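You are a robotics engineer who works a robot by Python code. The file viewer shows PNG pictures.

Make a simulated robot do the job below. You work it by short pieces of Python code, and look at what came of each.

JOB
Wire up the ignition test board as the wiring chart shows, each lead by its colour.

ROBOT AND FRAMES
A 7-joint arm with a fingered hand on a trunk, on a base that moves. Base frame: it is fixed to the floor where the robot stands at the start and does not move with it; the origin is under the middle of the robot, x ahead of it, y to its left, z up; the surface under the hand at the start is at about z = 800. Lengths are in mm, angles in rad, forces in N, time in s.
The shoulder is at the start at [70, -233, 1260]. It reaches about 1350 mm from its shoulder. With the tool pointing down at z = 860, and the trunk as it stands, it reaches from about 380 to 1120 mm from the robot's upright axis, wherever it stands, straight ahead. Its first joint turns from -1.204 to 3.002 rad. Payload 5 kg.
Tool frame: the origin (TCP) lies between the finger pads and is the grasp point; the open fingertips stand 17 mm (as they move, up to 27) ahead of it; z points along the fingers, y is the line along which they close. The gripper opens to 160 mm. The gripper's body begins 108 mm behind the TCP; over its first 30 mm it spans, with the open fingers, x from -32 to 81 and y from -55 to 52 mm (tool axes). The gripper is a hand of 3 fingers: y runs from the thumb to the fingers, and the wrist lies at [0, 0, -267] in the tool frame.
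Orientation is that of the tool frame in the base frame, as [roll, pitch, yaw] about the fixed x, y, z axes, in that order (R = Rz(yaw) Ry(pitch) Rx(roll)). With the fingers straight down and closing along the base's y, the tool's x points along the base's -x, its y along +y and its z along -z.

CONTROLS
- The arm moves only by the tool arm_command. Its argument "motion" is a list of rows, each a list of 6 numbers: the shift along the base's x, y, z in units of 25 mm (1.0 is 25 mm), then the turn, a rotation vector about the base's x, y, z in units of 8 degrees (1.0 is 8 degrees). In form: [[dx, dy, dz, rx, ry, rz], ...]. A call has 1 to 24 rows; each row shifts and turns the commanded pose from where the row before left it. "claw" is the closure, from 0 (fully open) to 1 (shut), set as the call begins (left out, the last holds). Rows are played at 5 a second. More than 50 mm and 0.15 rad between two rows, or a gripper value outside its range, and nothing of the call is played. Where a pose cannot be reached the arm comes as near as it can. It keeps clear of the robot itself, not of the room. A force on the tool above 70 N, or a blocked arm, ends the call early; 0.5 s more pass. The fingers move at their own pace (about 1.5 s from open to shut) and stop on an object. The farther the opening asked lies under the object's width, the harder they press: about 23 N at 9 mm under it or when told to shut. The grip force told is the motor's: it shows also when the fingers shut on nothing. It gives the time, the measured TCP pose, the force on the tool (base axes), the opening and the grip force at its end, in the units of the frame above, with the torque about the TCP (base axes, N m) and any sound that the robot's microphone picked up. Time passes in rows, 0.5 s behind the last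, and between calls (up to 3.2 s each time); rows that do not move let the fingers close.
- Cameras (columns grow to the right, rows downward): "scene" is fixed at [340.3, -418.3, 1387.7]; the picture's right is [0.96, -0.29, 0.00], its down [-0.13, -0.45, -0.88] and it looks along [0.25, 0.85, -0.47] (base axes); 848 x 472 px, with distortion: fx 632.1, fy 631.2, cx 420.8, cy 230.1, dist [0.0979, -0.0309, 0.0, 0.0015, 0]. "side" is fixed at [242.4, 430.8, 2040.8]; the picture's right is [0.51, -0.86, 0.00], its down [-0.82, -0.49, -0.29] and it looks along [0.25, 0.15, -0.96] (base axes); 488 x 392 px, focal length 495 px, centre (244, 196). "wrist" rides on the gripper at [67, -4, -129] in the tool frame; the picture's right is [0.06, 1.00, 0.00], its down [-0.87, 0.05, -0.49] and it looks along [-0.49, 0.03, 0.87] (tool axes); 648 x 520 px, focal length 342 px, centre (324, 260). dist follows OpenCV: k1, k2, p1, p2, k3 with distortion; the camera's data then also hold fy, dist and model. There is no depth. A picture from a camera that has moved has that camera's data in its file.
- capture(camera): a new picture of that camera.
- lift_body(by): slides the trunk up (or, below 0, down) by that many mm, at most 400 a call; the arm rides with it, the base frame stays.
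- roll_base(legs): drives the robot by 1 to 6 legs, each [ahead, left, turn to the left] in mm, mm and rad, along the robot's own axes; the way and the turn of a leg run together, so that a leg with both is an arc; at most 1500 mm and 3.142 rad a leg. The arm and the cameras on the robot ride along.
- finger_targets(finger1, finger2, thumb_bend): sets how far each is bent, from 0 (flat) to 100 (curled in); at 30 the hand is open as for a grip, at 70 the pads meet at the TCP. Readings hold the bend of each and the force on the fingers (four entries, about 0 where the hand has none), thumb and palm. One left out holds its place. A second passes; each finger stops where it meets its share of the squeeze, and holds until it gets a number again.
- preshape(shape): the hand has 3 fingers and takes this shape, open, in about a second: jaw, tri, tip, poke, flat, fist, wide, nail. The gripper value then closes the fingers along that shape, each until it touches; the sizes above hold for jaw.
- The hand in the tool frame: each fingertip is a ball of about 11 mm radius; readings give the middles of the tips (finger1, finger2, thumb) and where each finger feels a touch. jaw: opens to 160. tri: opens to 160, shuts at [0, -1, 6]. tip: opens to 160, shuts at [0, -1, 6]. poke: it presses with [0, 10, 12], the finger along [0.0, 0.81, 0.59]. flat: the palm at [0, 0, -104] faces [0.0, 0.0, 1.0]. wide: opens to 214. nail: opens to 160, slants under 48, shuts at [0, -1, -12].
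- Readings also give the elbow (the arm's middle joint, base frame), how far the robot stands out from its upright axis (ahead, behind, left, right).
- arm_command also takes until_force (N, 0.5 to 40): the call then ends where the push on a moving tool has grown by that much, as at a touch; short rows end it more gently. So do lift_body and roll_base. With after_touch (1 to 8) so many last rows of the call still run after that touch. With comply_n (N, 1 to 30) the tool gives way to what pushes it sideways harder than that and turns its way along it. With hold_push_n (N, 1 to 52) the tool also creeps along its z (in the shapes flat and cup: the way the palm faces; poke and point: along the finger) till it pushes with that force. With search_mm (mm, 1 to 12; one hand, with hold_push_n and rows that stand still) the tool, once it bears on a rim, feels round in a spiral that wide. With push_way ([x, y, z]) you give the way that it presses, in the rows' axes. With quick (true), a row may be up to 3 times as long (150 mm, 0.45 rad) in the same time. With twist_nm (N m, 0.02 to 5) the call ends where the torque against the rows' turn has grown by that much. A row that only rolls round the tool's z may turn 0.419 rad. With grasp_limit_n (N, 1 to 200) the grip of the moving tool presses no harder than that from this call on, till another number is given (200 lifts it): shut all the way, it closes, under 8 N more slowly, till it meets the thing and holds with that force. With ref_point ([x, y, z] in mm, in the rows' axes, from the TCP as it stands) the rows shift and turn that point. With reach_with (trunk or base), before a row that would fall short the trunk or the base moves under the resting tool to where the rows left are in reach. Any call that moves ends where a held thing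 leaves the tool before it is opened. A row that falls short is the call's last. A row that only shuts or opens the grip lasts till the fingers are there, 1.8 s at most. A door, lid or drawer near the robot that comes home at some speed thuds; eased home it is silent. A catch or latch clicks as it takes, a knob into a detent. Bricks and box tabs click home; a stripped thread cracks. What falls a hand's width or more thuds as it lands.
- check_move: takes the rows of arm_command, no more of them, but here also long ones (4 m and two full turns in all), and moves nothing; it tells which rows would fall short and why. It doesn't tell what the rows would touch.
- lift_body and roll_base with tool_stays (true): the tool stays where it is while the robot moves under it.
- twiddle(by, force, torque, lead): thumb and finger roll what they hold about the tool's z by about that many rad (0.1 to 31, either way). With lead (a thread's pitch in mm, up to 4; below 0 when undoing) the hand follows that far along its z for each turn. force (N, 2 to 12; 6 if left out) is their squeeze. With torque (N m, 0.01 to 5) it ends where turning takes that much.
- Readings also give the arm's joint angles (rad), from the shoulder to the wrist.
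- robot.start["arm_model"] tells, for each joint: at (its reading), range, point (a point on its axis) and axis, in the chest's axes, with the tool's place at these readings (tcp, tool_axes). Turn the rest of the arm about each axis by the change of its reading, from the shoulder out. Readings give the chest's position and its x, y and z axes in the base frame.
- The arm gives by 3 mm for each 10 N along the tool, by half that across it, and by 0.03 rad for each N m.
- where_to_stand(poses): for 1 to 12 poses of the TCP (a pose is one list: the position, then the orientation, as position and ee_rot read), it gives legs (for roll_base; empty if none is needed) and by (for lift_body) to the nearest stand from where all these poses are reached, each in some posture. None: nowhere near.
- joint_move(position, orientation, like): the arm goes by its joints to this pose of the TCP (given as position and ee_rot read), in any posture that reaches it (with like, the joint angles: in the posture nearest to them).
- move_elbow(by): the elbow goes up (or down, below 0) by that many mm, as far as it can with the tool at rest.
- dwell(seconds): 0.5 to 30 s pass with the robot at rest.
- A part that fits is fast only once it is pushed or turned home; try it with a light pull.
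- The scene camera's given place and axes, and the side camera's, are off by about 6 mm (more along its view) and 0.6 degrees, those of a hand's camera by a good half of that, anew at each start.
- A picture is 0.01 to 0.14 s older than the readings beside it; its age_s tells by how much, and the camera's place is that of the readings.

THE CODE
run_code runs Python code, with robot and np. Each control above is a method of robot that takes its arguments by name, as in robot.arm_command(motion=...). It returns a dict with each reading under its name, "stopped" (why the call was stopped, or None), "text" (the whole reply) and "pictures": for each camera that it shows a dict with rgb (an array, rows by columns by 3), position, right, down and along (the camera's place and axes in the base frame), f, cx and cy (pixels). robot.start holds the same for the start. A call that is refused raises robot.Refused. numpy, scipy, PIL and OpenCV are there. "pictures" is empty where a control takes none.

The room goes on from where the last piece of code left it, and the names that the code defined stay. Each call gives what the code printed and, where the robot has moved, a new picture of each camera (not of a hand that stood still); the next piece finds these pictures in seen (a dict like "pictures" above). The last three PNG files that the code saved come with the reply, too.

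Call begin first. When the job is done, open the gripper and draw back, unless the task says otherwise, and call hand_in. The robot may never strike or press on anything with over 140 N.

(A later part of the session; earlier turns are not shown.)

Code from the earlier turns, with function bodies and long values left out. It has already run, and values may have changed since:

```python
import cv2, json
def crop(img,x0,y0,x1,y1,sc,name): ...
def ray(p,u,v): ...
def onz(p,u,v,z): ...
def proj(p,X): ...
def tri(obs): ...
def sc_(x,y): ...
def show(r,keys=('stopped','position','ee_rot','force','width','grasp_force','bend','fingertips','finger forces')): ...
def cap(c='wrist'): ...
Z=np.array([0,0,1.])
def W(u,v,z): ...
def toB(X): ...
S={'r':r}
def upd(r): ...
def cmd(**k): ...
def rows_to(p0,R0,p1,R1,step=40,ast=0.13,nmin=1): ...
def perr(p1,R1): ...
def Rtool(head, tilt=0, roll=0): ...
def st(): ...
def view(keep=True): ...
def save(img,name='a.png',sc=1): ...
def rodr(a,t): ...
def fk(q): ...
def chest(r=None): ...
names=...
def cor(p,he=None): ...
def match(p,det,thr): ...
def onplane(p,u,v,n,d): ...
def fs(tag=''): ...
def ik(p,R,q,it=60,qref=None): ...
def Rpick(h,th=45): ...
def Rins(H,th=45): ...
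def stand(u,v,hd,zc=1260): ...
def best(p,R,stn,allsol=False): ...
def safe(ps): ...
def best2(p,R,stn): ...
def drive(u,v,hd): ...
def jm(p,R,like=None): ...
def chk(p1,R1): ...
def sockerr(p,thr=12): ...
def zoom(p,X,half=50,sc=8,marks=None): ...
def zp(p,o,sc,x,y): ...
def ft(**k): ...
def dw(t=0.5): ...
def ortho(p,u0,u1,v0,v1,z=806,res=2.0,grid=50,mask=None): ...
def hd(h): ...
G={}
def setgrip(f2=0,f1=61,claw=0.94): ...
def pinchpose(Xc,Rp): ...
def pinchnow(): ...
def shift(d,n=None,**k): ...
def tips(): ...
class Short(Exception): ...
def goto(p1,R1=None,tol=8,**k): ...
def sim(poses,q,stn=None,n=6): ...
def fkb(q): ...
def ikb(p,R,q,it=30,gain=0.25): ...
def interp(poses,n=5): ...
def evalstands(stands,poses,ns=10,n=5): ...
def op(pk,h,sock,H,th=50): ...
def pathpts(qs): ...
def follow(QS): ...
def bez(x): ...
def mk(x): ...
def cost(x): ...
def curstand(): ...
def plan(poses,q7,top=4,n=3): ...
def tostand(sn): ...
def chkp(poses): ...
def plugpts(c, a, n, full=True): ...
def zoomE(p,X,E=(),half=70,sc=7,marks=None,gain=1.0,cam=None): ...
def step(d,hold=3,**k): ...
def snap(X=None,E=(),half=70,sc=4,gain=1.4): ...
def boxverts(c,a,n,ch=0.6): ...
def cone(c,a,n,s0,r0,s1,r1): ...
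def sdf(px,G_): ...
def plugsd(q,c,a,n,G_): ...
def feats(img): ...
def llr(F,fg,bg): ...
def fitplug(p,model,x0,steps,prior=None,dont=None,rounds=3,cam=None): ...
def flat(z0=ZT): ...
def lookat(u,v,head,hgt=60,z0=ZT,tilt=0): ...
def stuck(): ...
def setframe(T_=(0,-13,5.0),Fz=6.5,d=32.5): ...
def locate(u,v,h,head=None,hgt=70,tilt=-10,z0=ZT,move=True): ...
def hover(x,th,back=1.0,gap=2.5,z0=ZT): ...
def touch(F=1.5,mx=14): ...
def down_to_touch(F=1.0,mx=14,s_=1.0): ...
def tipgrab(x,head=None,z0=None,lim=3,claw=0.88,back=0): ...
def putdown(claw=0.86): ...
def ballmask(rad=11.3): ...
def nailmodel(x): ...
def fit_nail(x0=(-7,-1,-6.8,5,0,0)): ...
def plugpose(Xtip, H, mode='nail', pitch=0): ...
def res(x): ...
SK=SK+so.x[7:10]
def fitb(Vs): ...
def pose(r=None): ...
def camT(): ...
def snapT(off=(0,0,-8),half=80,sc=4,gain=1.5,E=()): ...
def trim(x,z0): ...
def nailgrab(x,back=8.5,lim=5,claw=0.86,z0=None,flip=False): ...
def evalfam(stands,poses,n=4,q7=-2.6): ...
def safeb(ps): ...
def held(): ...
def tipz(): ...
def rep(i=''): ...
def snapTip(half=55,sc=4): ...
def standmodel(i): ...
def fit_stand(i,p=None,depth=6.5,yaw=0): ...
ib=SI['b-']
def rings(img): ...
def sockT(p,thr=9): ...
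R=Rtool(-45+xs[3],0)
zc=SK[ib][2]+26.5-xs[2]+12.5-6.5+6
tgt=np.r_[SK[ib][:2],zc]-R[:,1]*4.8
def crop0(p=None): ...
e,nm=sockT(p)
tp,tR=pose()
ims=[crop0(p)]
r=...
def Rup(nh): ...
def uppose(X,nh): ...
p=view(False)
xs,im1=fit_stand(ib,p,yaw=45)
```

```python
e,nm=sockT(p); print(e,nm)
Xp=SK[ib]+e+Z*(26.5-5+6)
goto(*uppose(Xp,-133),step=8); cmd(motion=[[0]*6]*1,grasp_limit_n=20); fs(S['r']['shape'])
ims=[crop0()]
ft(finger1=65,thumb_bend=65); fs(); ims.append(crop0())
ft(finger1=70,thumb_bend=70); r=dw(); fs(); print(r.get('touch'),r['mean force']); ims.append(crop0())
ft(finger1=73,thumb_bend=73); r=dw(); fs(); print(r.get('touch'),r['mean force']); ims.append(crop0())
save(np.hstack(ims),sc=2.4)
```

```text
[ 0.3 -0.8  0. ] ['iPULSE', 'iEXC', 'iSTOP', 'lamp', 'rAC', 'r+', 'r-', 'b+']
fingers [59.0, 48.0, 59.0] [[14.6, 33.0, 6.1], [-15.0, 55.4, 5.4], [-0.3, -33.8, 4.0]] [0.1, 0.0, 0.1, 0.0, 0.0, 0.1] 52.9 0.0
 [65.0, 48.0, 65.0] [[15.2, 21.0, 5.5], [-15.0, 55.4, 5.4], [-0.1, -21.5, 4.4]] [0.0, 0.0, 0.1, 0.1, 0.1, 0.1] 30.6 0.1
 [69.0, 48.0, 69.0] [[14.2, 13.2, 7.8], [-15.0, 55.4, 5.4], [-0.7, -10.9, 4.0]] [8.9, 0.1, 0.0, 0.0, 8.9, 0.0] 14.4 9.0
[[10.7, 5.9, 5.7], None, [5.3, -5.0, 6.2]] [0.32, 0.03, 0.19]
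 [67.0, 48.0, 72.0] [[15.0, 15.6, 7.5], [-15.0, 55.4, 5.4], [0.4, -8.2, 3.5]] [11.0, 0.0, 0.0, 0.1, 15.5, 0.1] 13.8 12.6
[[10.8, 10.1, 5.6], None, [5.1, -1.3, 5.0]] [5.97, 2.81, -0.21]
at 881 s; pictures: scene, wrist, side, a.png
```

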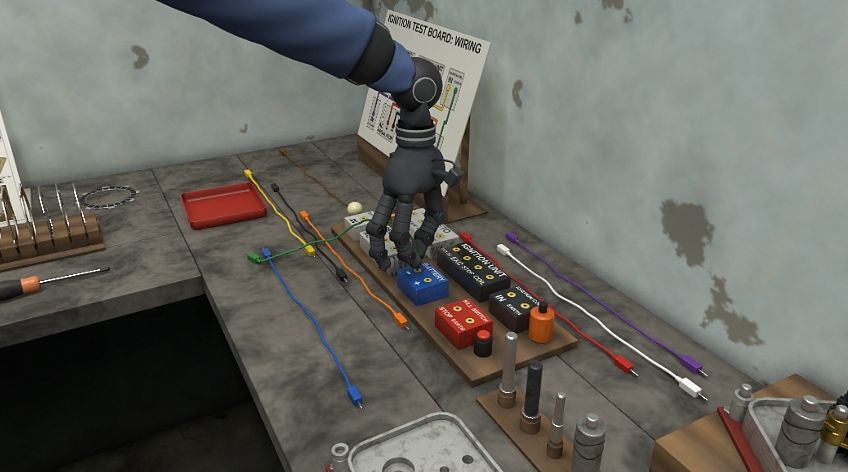

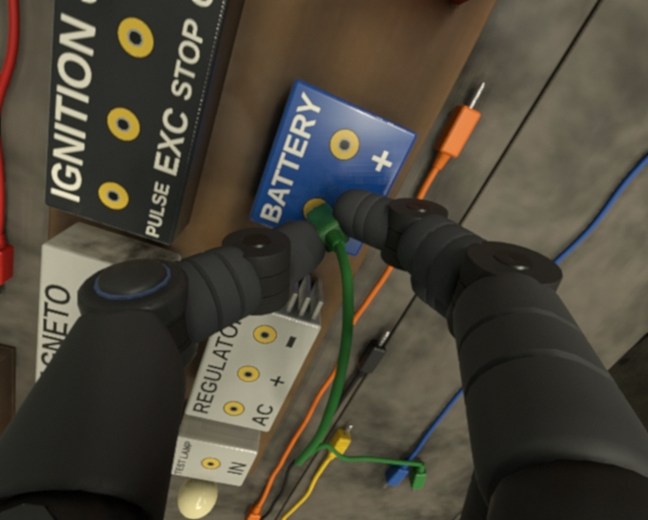

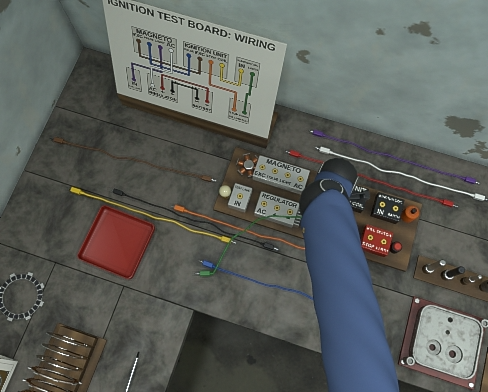

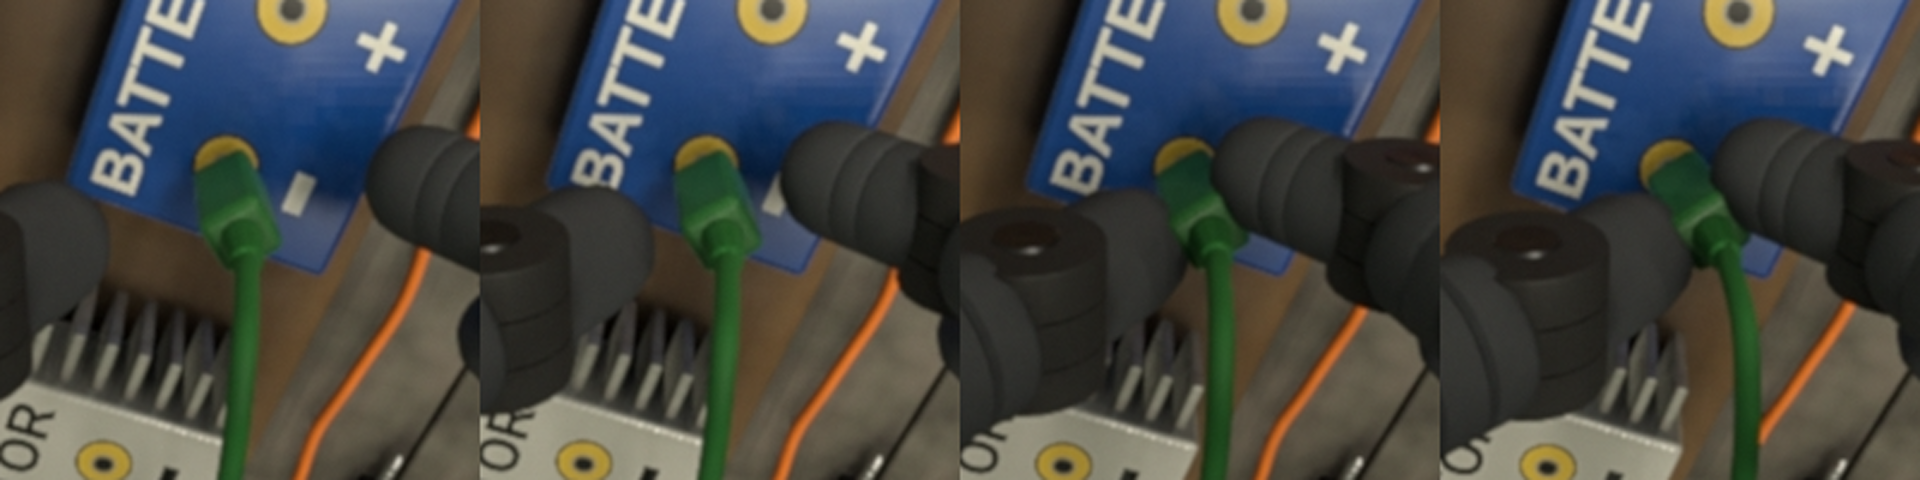

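```python
import time
np.set_printoptions(precision=2,suppress=True)
ft(finger1=70,thumb_bend=70); fs(); dw(0.6); rep(); st()
p=view(False); save(p['rgb'],'a.png',2)
print(sockT(p))
```

```text
[66.0, 48.0, 71.0] [[14.7, 17.5, 8.6], [-15.0, 55.4, 5.4], [-0.1, -7.3, 4.3]] [0.9, 0.1, 0.1, 0.1, 7.1, 0.1] 15.5 3.8
 [652.27 277.83 844.44] [ 4.1   1.79 -0.22] [1.2, 0.0, 0.0, 0.0, 1.4, 0.0] 16.3 None []
tcpB [659.08 282.6  881.3 ] zB [-0.04, -0.05, -1.0] xB [0.32, -0.95, 0.03] F [0.2, 0.0, 0.0] w 16.3 g 1.2 q [0.099, 2.131, -1.435, 1.136, -0.469, 0.995, -0.464] elb [ 227.73  171.83 1399.8 ] None
(array([ 0.92, -0.28,  0.  ]), ['iPULSE', 'iEXC', 'iSTOP', 'lamp', 'rAC', 'r+', 'r-', 'b+'])
at 883 s; pictures: scene, wrist, side, a.png
```

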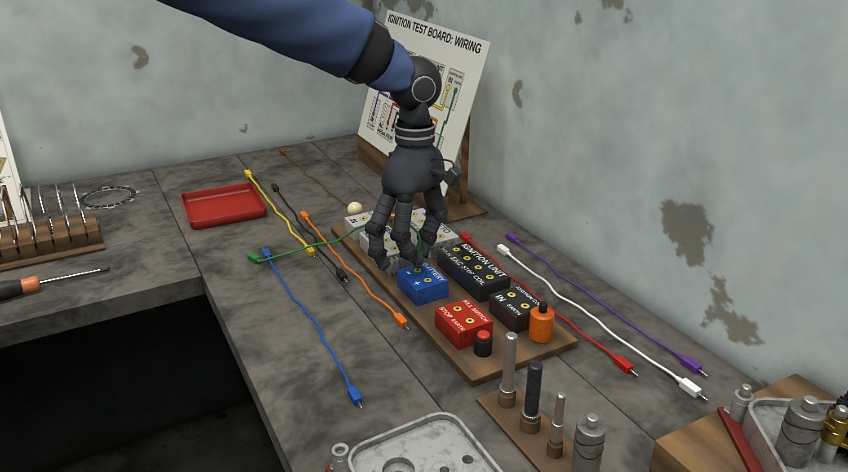

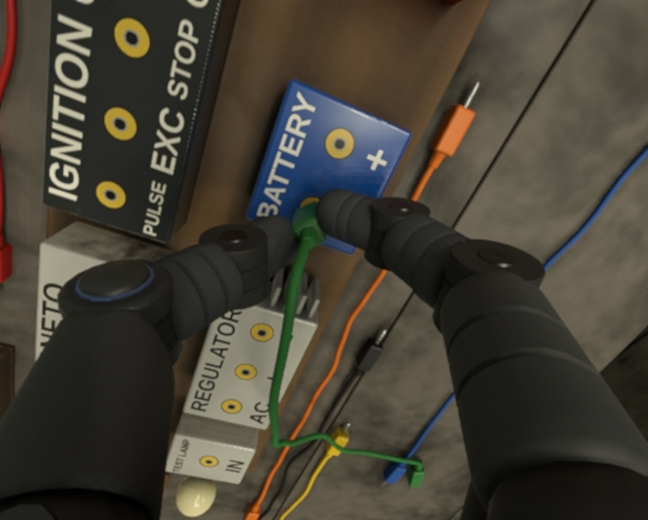

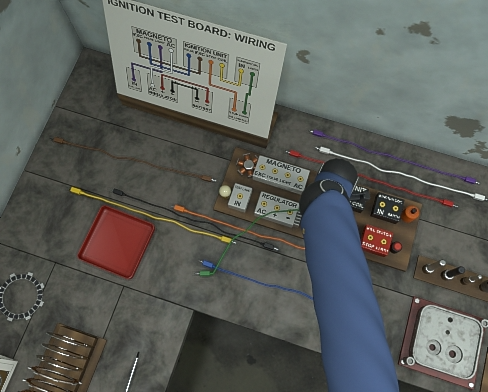

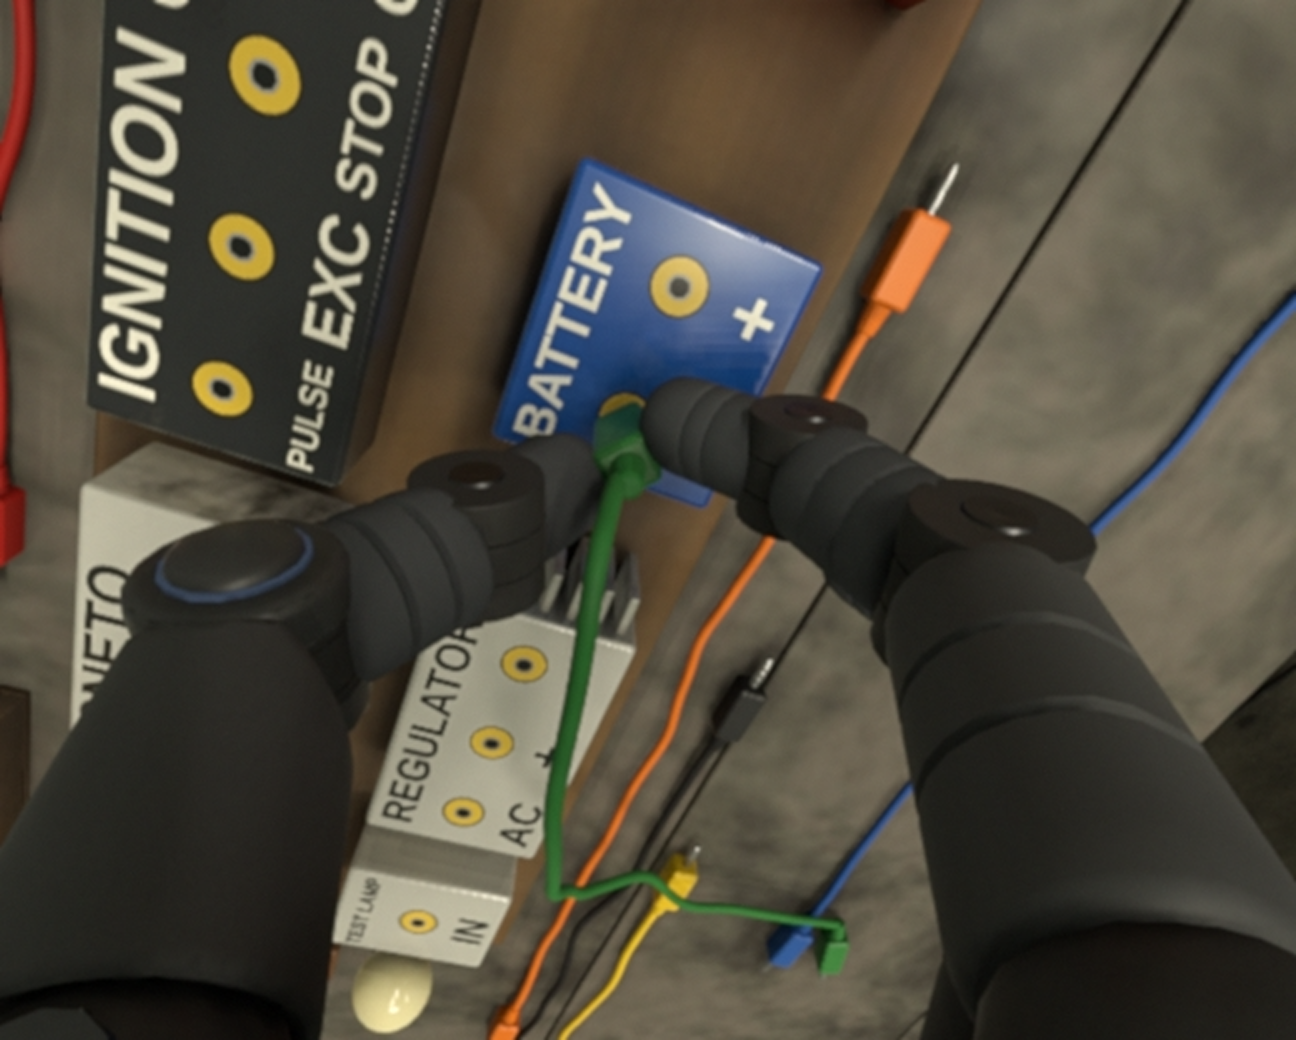

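```python
ft(finger1=70,thumb_bend=70); fs(); dw(0.6); rep(); fs()
print(S['r']['text'])
im=snapT((7,0,10),80,5); save(im,'a.png')
```

```text
[66.0, 48.0, 71.0] [[14.9, 18.5, 9.1], [-15.0, 55.4, 5.4], [0.0, -9.3, 3.3]] [0.1, 0.0, 0.0, 0.1, 4.4, 0.0] 16.0 2.2
 [651.26 277.4  844.13] [2.07 1.76 0.21] [2.2, 0.1, 0.0, 0.1, 2.8, 0.1] 15.0 None []
 [70.0, 48.0, 70.0] [[15.4, 10.7, 6.1], [-15.0, 55.4, 5.4], [-0.1, -14.8, 6.8]] [2.2, 0.1, 0.0, 0.1, 2.8, 0.1] 15.0 2.5
time: 885.3
position: [583.1, 417.0, 880.6]
ee_rot: [3.092, -0.032, -1.035]
force: [0.2, 0.2, 0.1]
mean force: [1.65, 2.16, 0.21]
wrist_torque: [0.05, -0.03, -0.04]
width: 15.0
grasp_force: 2.5
shape: fingers
bend: [70.0, 48.0, 70.0]
finger forces: [2.2, 0.1, 0.0, 0.1, 2.8, 0.1]
fingertips: [[15.4, 10.7, 6.1], [-15.0, 55.4, 5.4], [-0.1, -14.8, 6.8]]
touch: [[10.8, 3.9, 5.1], -, [5.0, -6.0, 7.6]]
joint angles: [0.099, 2.129, -1.435, 1.134, -0.469, 0.997, -0.464]
elbow: [184.9, 216.4, 1404.5]
trunk travel left (down, up): [-524.0, 416.0]
robot x, y, heading: [-470.4, -105.6, 1.958]
stands out: [280.0, 280.0, 280.0, 1247.0]
chest position: [-462.0, -101.4, 1134.3]
chest axes: [[-0.3818, 0.9243, -0.0007], [-0.9242, -0.3817, 0.0075], [0.0066, 0.0035, 1.0]]
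at 885 s; pictures: scene, wrist, side, a.png
```

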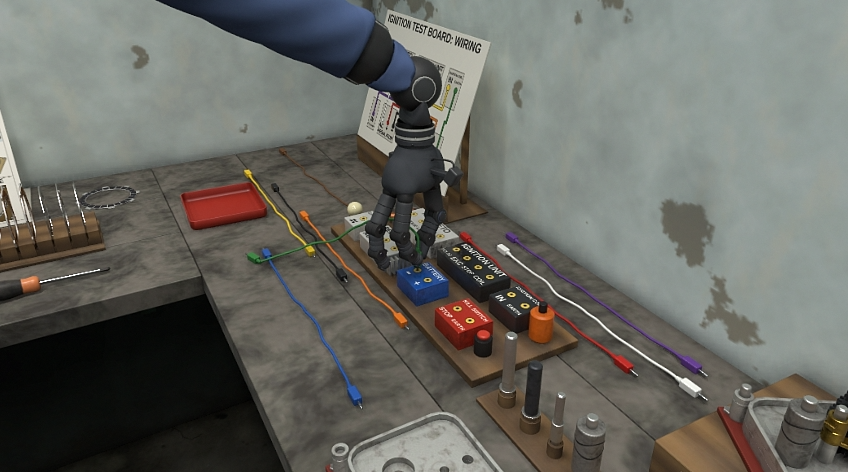

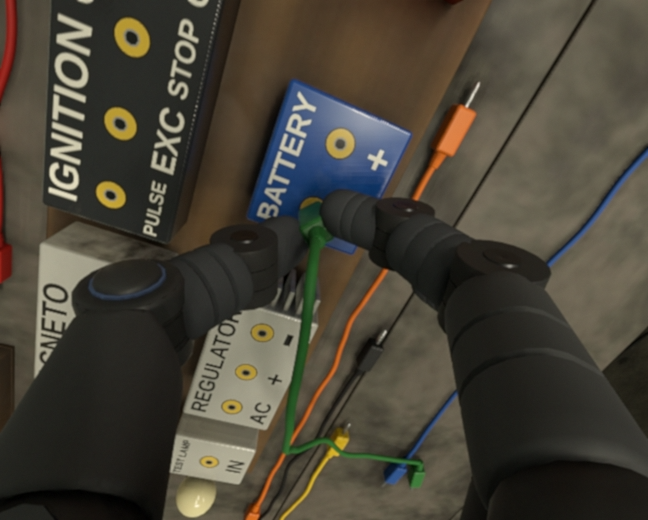

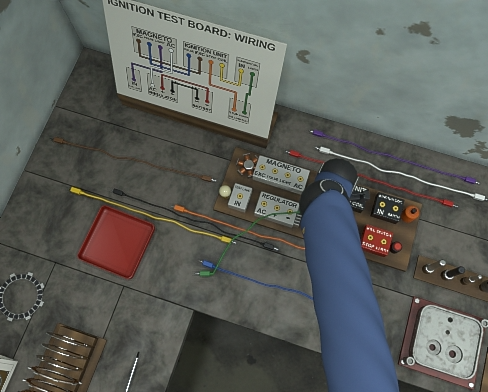

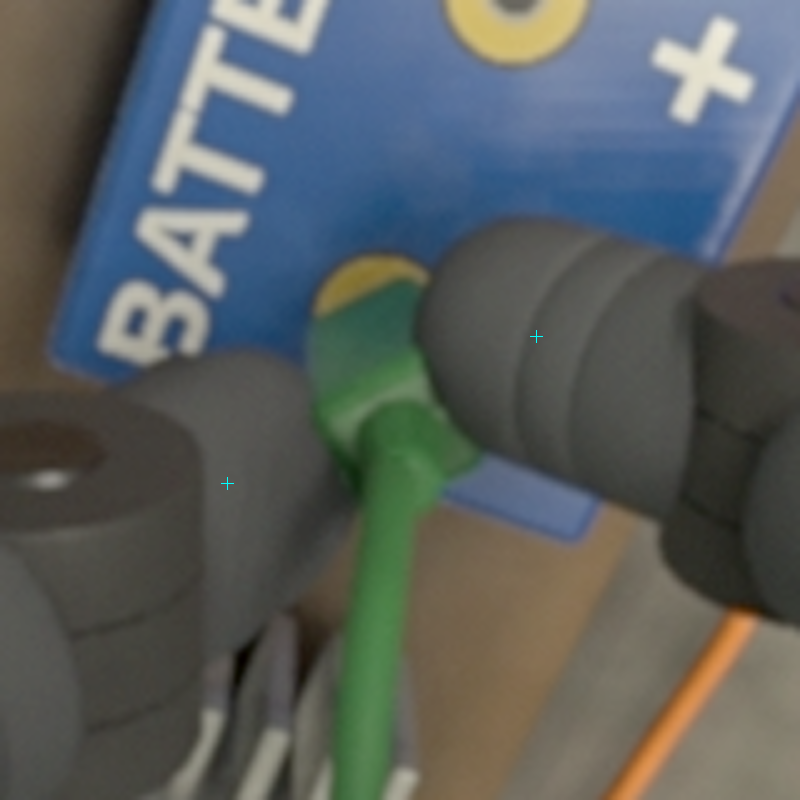

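```python
dw(1.0); rep(); fs()
ft(finger1=71,thumb_bend=70.5); fs(); dw(1.0); rep(); fs(); print(S['r']['touch'])
dw(1.0); rep(); fs(); print(S['r']['touch'])
```

```text
[653.   276.91 844.23] [ 0.32  0.37 -0.09] [7.7, 0.0, 0.0, 0.0, 9.5, 0.1] 13.2 None []
 [68.0, 48.0, 70.0] [[14.7, 14.0, 6.7], [-15.0, 55.4, 5.4], [0.0, -9.3, 4.9]] [7.7, 0.0, 0.0, 0.0, 9.5, 0.1] 13.2 8.9
 [69.0, 48.0, 70.0] [[15.7, 12.4, 7.1], [-15.0, 55.4, 5.4], [-0.7, -11.1, 6.8]] [2.5, 0.0, 0.0, 0.0, 4.4, 0.0] 14.0 3.6
 [651.46 277.86 843.73] [1.08 0.64 0.08] [6.4, 0.0, 0.1, 0.1, 7.3, 0.0] 12.4 None []
 [72.0, 48.0, 69.0] [[14.8, 6.2, 4.0], [-15.0, 55.4, 5.4], [0.2, -17.1, 5.8]] [6.4, 0.0, 0.1, 0.1, 7.3, 0.0] 12.4 6.7
[[12.0, 2.2, 5.6], None, [4.8, -7.8, 6.3]]
 [651.41 278.08 843.73] [1.07 0.9  0.3 ] [2.1, 0.0, 0.0, 0.0, 2.7, 0.1] 12.3 None []
 [70.0, 48.0, 70.0] [[14.9, 11.5, 6.0], [-15.0, 55.4, 5.4], [0.3, -12.0, 5.4]] [2.1, 0.0, 0.0, 0.0, 2.7, 0.1] 12.3 2.5
[[12.1, 5.8, 5.6], None, [5.3, -3.1, 6.4]]
at 890 s; pictures: scene, wrist, side
```

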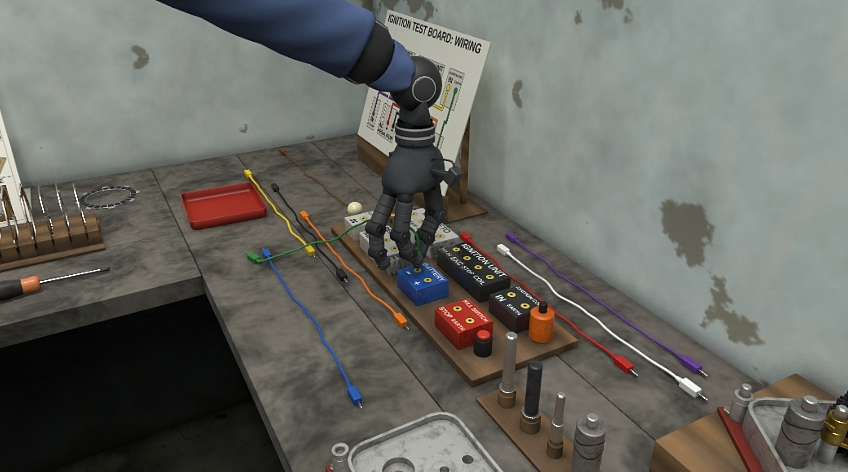

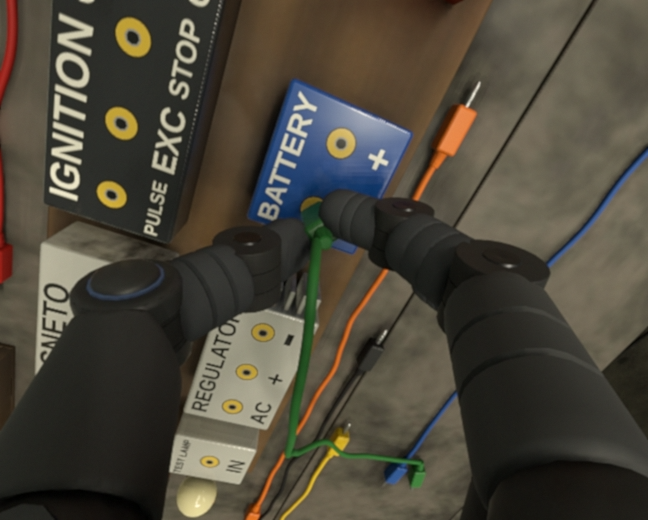

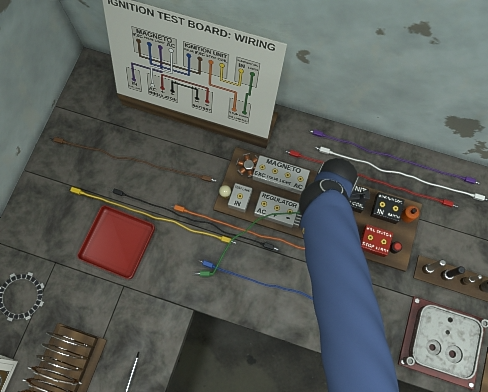

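```python
ims=[]
for i in range(6):
    dw(0.5); fs(i); print('   ',S['r']['touch'],S['r']['force'])
    ims.append(snapT((7,0,10),60,5))
save(np.vstack([np.hstack(ims[:3]),np.hstack(ims[3:])]),'a.png')
q=cap('scene'); X=SK[ib]+Z*25; u,v=proj(q,X[None])[0]; u=int(u);v=int(v)
save(q['rgb'][v-50:v+40,u-70:u+60].copy(),'b.png',8)
```

```text
0 [71.0, 48.0, 70.0] [[15.2, 7.8, 5.2], [-15.0, 55.4, 5.4], [0.0, -15.8, 6.8]] [1.2, 0.0, 0.1, 0.0, 1.5, 0.1] 13.4 1.4
    [[12.5, 2.3, 5.3], None, [4.9, -7.1, 8.0]] [0.1, 0.5, 0.1]
1 [69.0, 48.0, 70.0] [[14.5, 12.4, 7.4], [-15.0, 55.4, 5.4], [0.0, -10.2, 3.5]] [1.4, 0.0, 0.0, 0.0, 3.1, 0.0] 12.0 2.6
    [[13.0, 8.5, 6.2], None, [5.4, -2.0, 5.0]] [0.8, 0.8, 0.5]
2 [71.0, 48.0, 70.0] [[14.1, 7.9, 4.7], [-15.0, 55.4, 5.4], [1.2, -17.4, 7.1]] [0.7, 0.1, 0.1, 0.0, 0.8, 0.1] 14.1 1.1
    [[12.1, 3.3, 5.1], None, [6.5, -8.4, 8.5]] [-0.3, -0.7, 0.3]
3 [67.0, 48.0, 73.0] [[14.9, 14.8, 8.5], [-15.0, 55.4, 5.4], [0.0, -6.0, 2.1]] [4.4, 0.1, 0.0, 0.1, 6.5, 0.0] 11.5 5.5
    [[11.7, 11.1, 5.7], None, [5.3, 2.0, 5.0]] [2.5, 1.9, 0.7]
4 [67.0, 48.0, 70.0] [[14.6, 14.2, 8.7], [-15.0, 55.4, 5.4], [0.2, -6.4, 3.4]] [6.2, 0.0, 0.0, 0.1, 8.3, 0.0] 11.1 7.5
    [[12.8, 11.2, 6.7], None, [4.5, 1.1, 5.6]] [0.9, 1.2, 2.9]
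5 [67.0, 48.0, 70.0] [[14.6, 14.2, 8.7], [-15.0, 55.4, 5.4], [0.2, -6.4, 3.4]] [6.2, 0.0, 0.0, 0.0, 8.6, 0.0] 11.1 7.0
    [[12.8, 11.6, 7.2], None, [4.9, 0.9, 6.4]] [0.8, 1.5, 2.8]
at 895 s; pictures: scene, wrist, side, a.png, b.png
```

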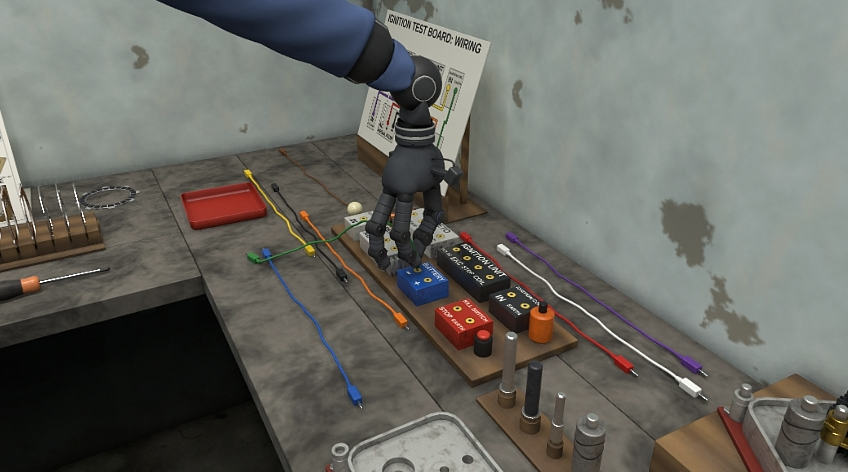

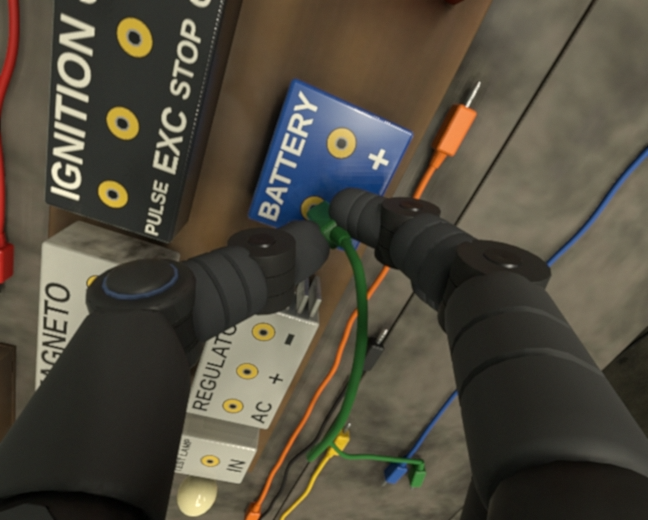

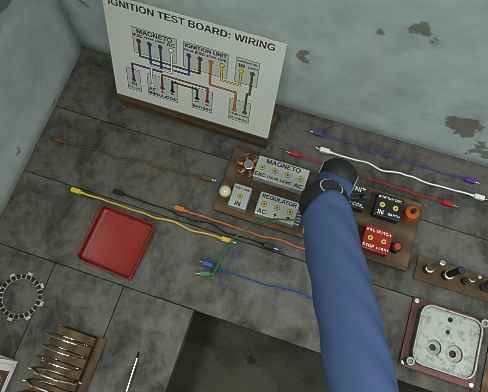

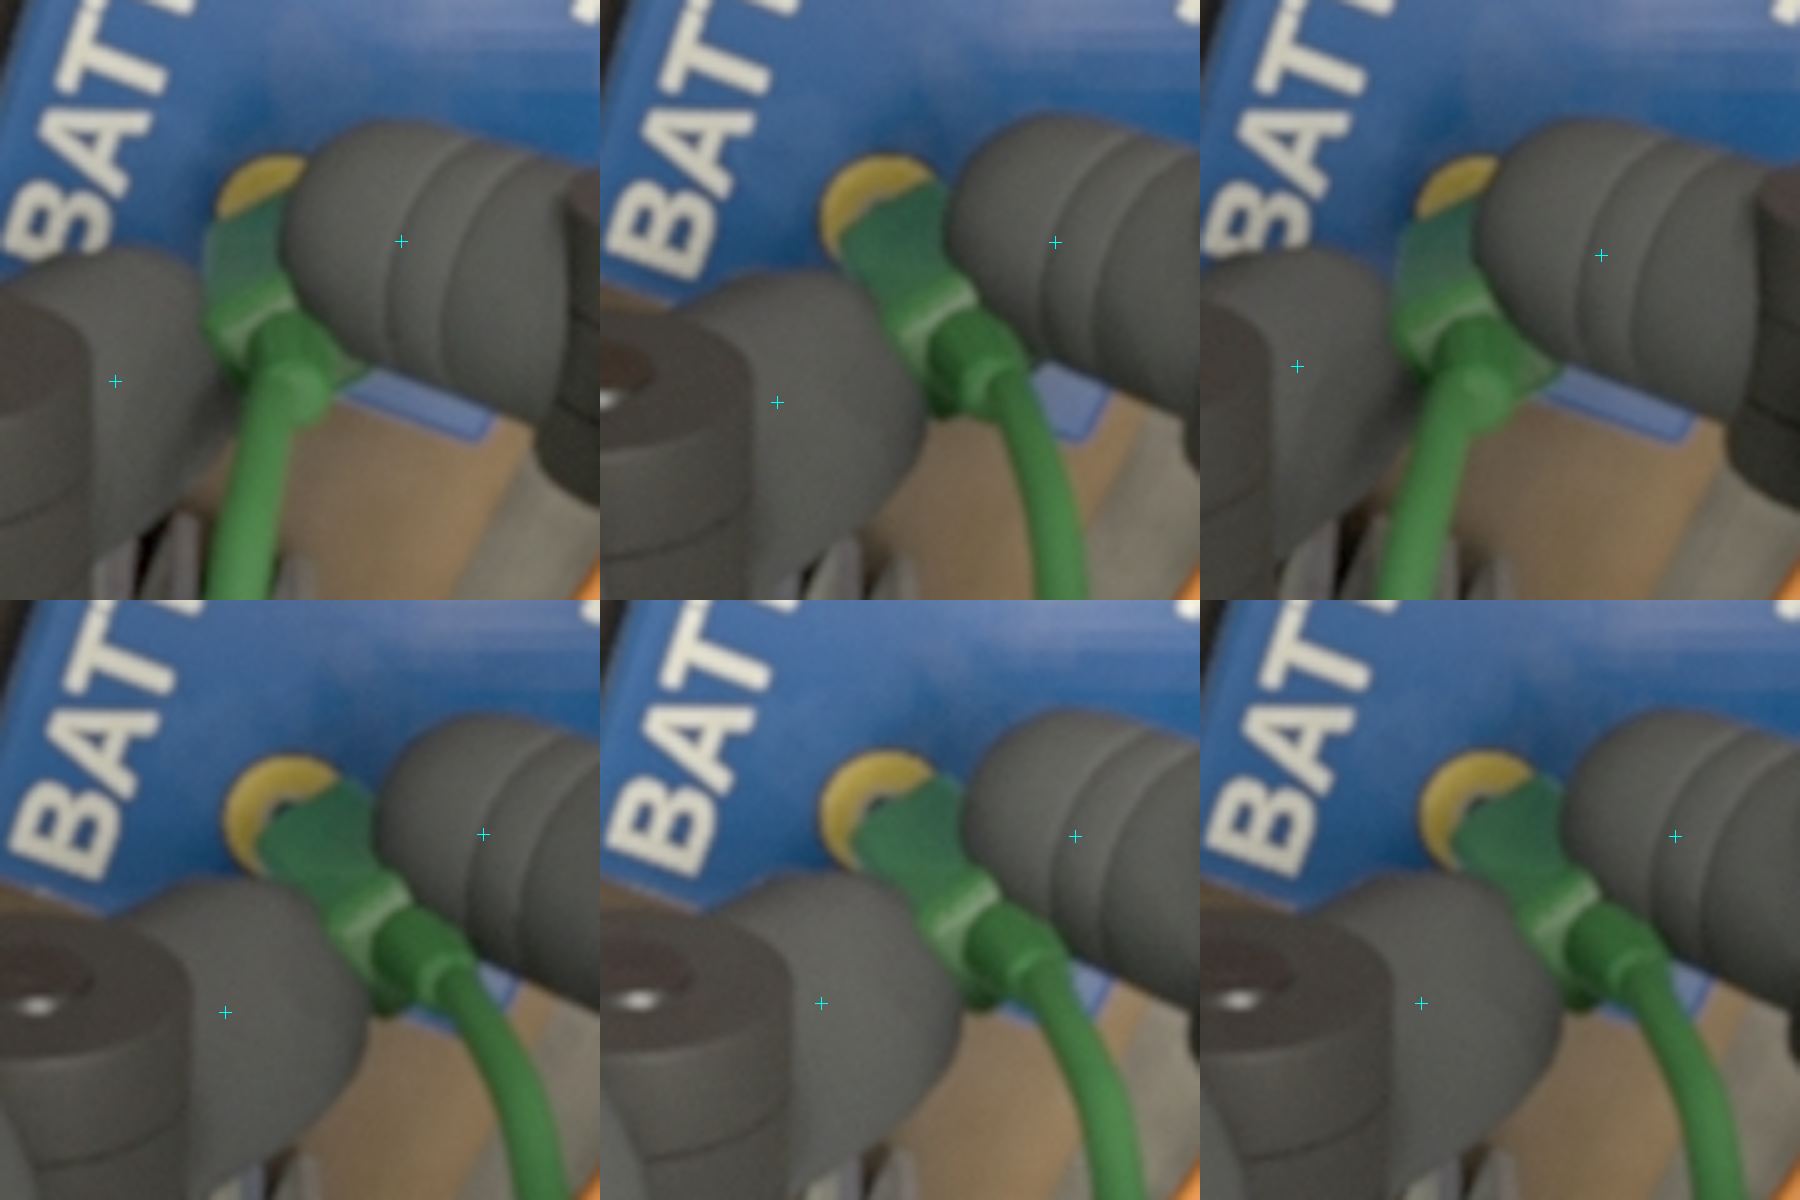

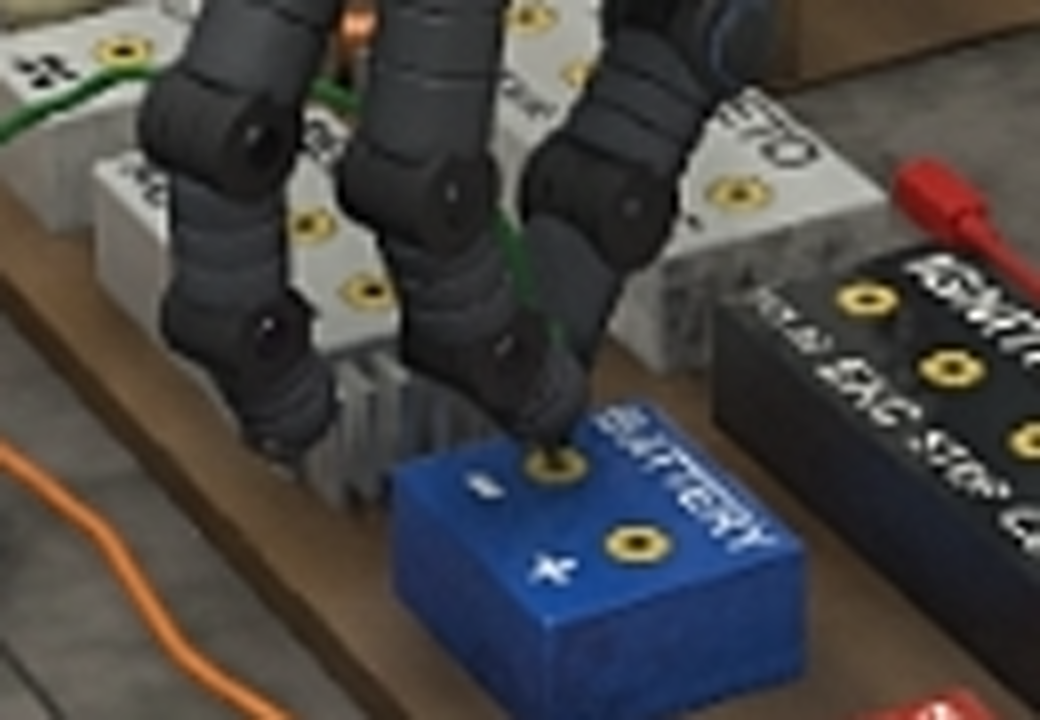

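```python
def tc():
    t=S['r']['touch']
    if t[0] is None or t[2] is None: return None
    return ((np.array(t[0])+np.array(t[2]))/2)
def rr(i=''):
    r=S['r'];tp,tR=pose();c=tc()
    print(i,'tcp',toB(tp),'F',toB(r['mean force']),'ff',r['finger forces'][0],r['finger forces'][1],r['finger forces'][4],'w',r['width'],'bend',r['bend'],'pc',c,None if c is None else toB(tp+tR@c),r['stopped'],[l for l in r['text'].split('\n') if 'sound' in l or 'hear' in l])
print(toB(SK[ib]))
rr();ims=[snapT((7,0,10),60,5)]
for i in range(3):
    tp,tR=pose();d=-tR[:,1]*2; d[2]=0
    step(d,3); rr(i); ims.append(snapT((7,0,10),60,5))
save(np.vstack([np.hstack(ims[:2]),np.hstack(ims[2:])]),'a.png')
```

```text
[661.08 276.83 847.39]
 tcp [658.09 282.31 881.1 ] F [1.48 1.07 1.74] ff 6.2 0.0 8.6 w 11.1 bend [67.0, 48.0, 70.0] pc [8.85 6.25 6.8 ] [654.71 271.64 874.9 ] None []
0 tcp [660.47 283.83 881.1 ] F [-0.28 -0.04  1.67] ff 7.7 0.0 7.9 w 11.3 bend [70.0, 48.0, 70.0] pc [9.05 1.6  7.25] [661.54 274.42 874.23] stopped in row 4: the held thing left the tool; the commanded pose is now the measured one []
1 tcp [660.88 283.34 881.2 ] F [ 0.19 -0.22 -0.03] ff 9.1 0.0 8.2 w 9.6 bend [69.0, 48.0, 71.0] pc [8.35 3.75 5.85] [659.74 273.97 875.81] None []
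2 tcp [662.32 284.35 880.3 ] F [-0.9  -1.74  1.88] ff 9.7 0.0 8.0 w 9.6 bend [69.0, 48.0, 72.0] pc [8.4 4.3 5. ] [660.71 274.79 875.82] None []
at 899 s; pictures: scene, wrist, side, a.png
```

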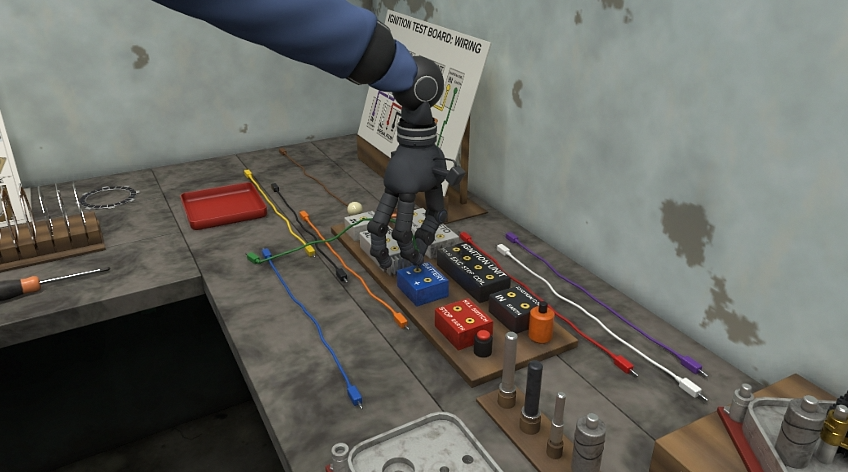

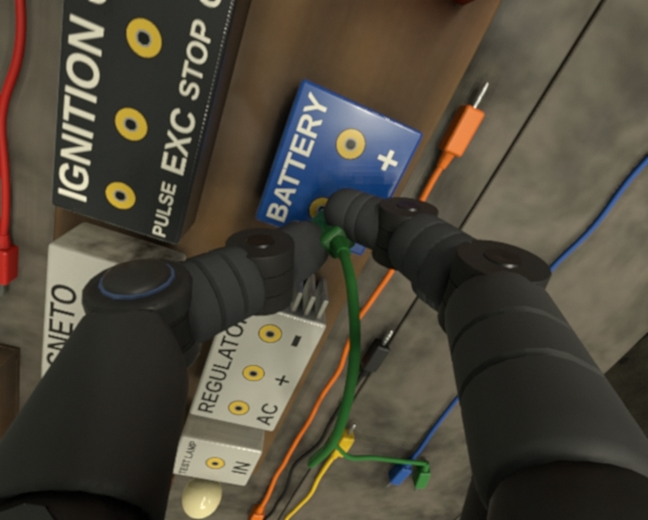

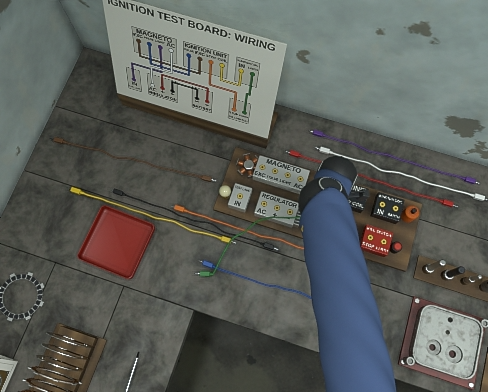

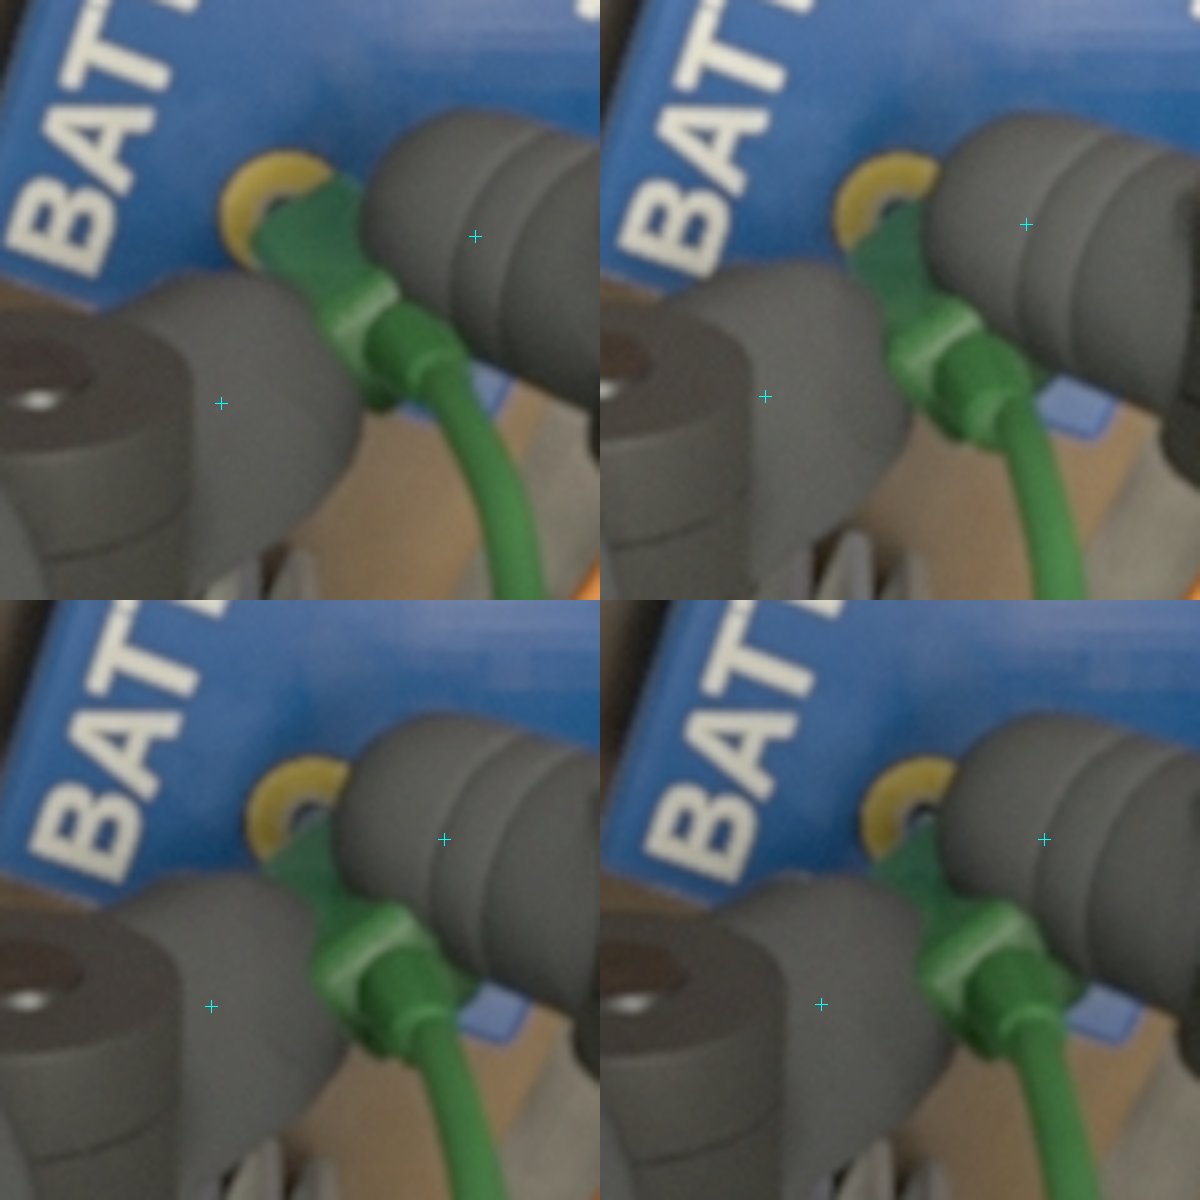

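```python
def sc_crop(X,w=70,h=50,sc=7,cam='scene'):
    q=cap(cam); u,v=proj(q,np.array(X)[None])[0]; u=int(np.clip(u,w,q['rgb'].shape[1]-w));v=int(np.clip(v,h,q['rgb'].shape[0]-h))
    return cv2.resize(q['rgb'][v-h:v+h,u-w:u+w].copy(),None,fx=sc,fy=sc,interpolation=cv2.INTER_CUBIC)
ims=[]
for i in range(4):
    step([0,0,3],2); rr(i); ims.append(snapT((7,0,10),60,5))
save(np.vstack([np.hstack(ims[:2]),np.hstack(ims[2:])]),'a.png')
save(sc_crop(SK[ib]+Z*25),'b.png')
```

```text
0 tcp [662.83 284.34 882.7 ] F [ 0.15 -0.16 -0.43] ff 8.6 0.1 8.6 w 9.7 bend [68.0, 48.0, 73.0] pc [8.5  4.75 5.4 ] [660.84 274.54 877.8 ] None []
1 tcp [663.23 284.77 887.5 ] F [-0.01 -0.33 -0.66] ff 8.6 0.0 8.5 w 9.7 bend [68.0, 48.0, 73.0] pc [9.25 4.2  5.55] [661.99 274.42 882.45] None []
2 tcp [664.64 284.66 890.1 ] F [0.25 0.09 0.15] ff 8.6 0.0 8.5 w 9.7 bend [68.0, 48.0, 73.0] pc [8.55 4.65 5.5 ] [662.75 274.85 885.1 ] None []
3 tcp [664.52 285.51 893.1 ] F [-0.23  0.3  -0.22] ff 8.5 0.1 8.6 w 9.7 bend [68.0, 48.0, 73.0] pc [8.2  4.85 5.55] [662.33 275.96 888.05] None []
at 902 s; pictures: scene, wrist, side, a.png, b.png
```

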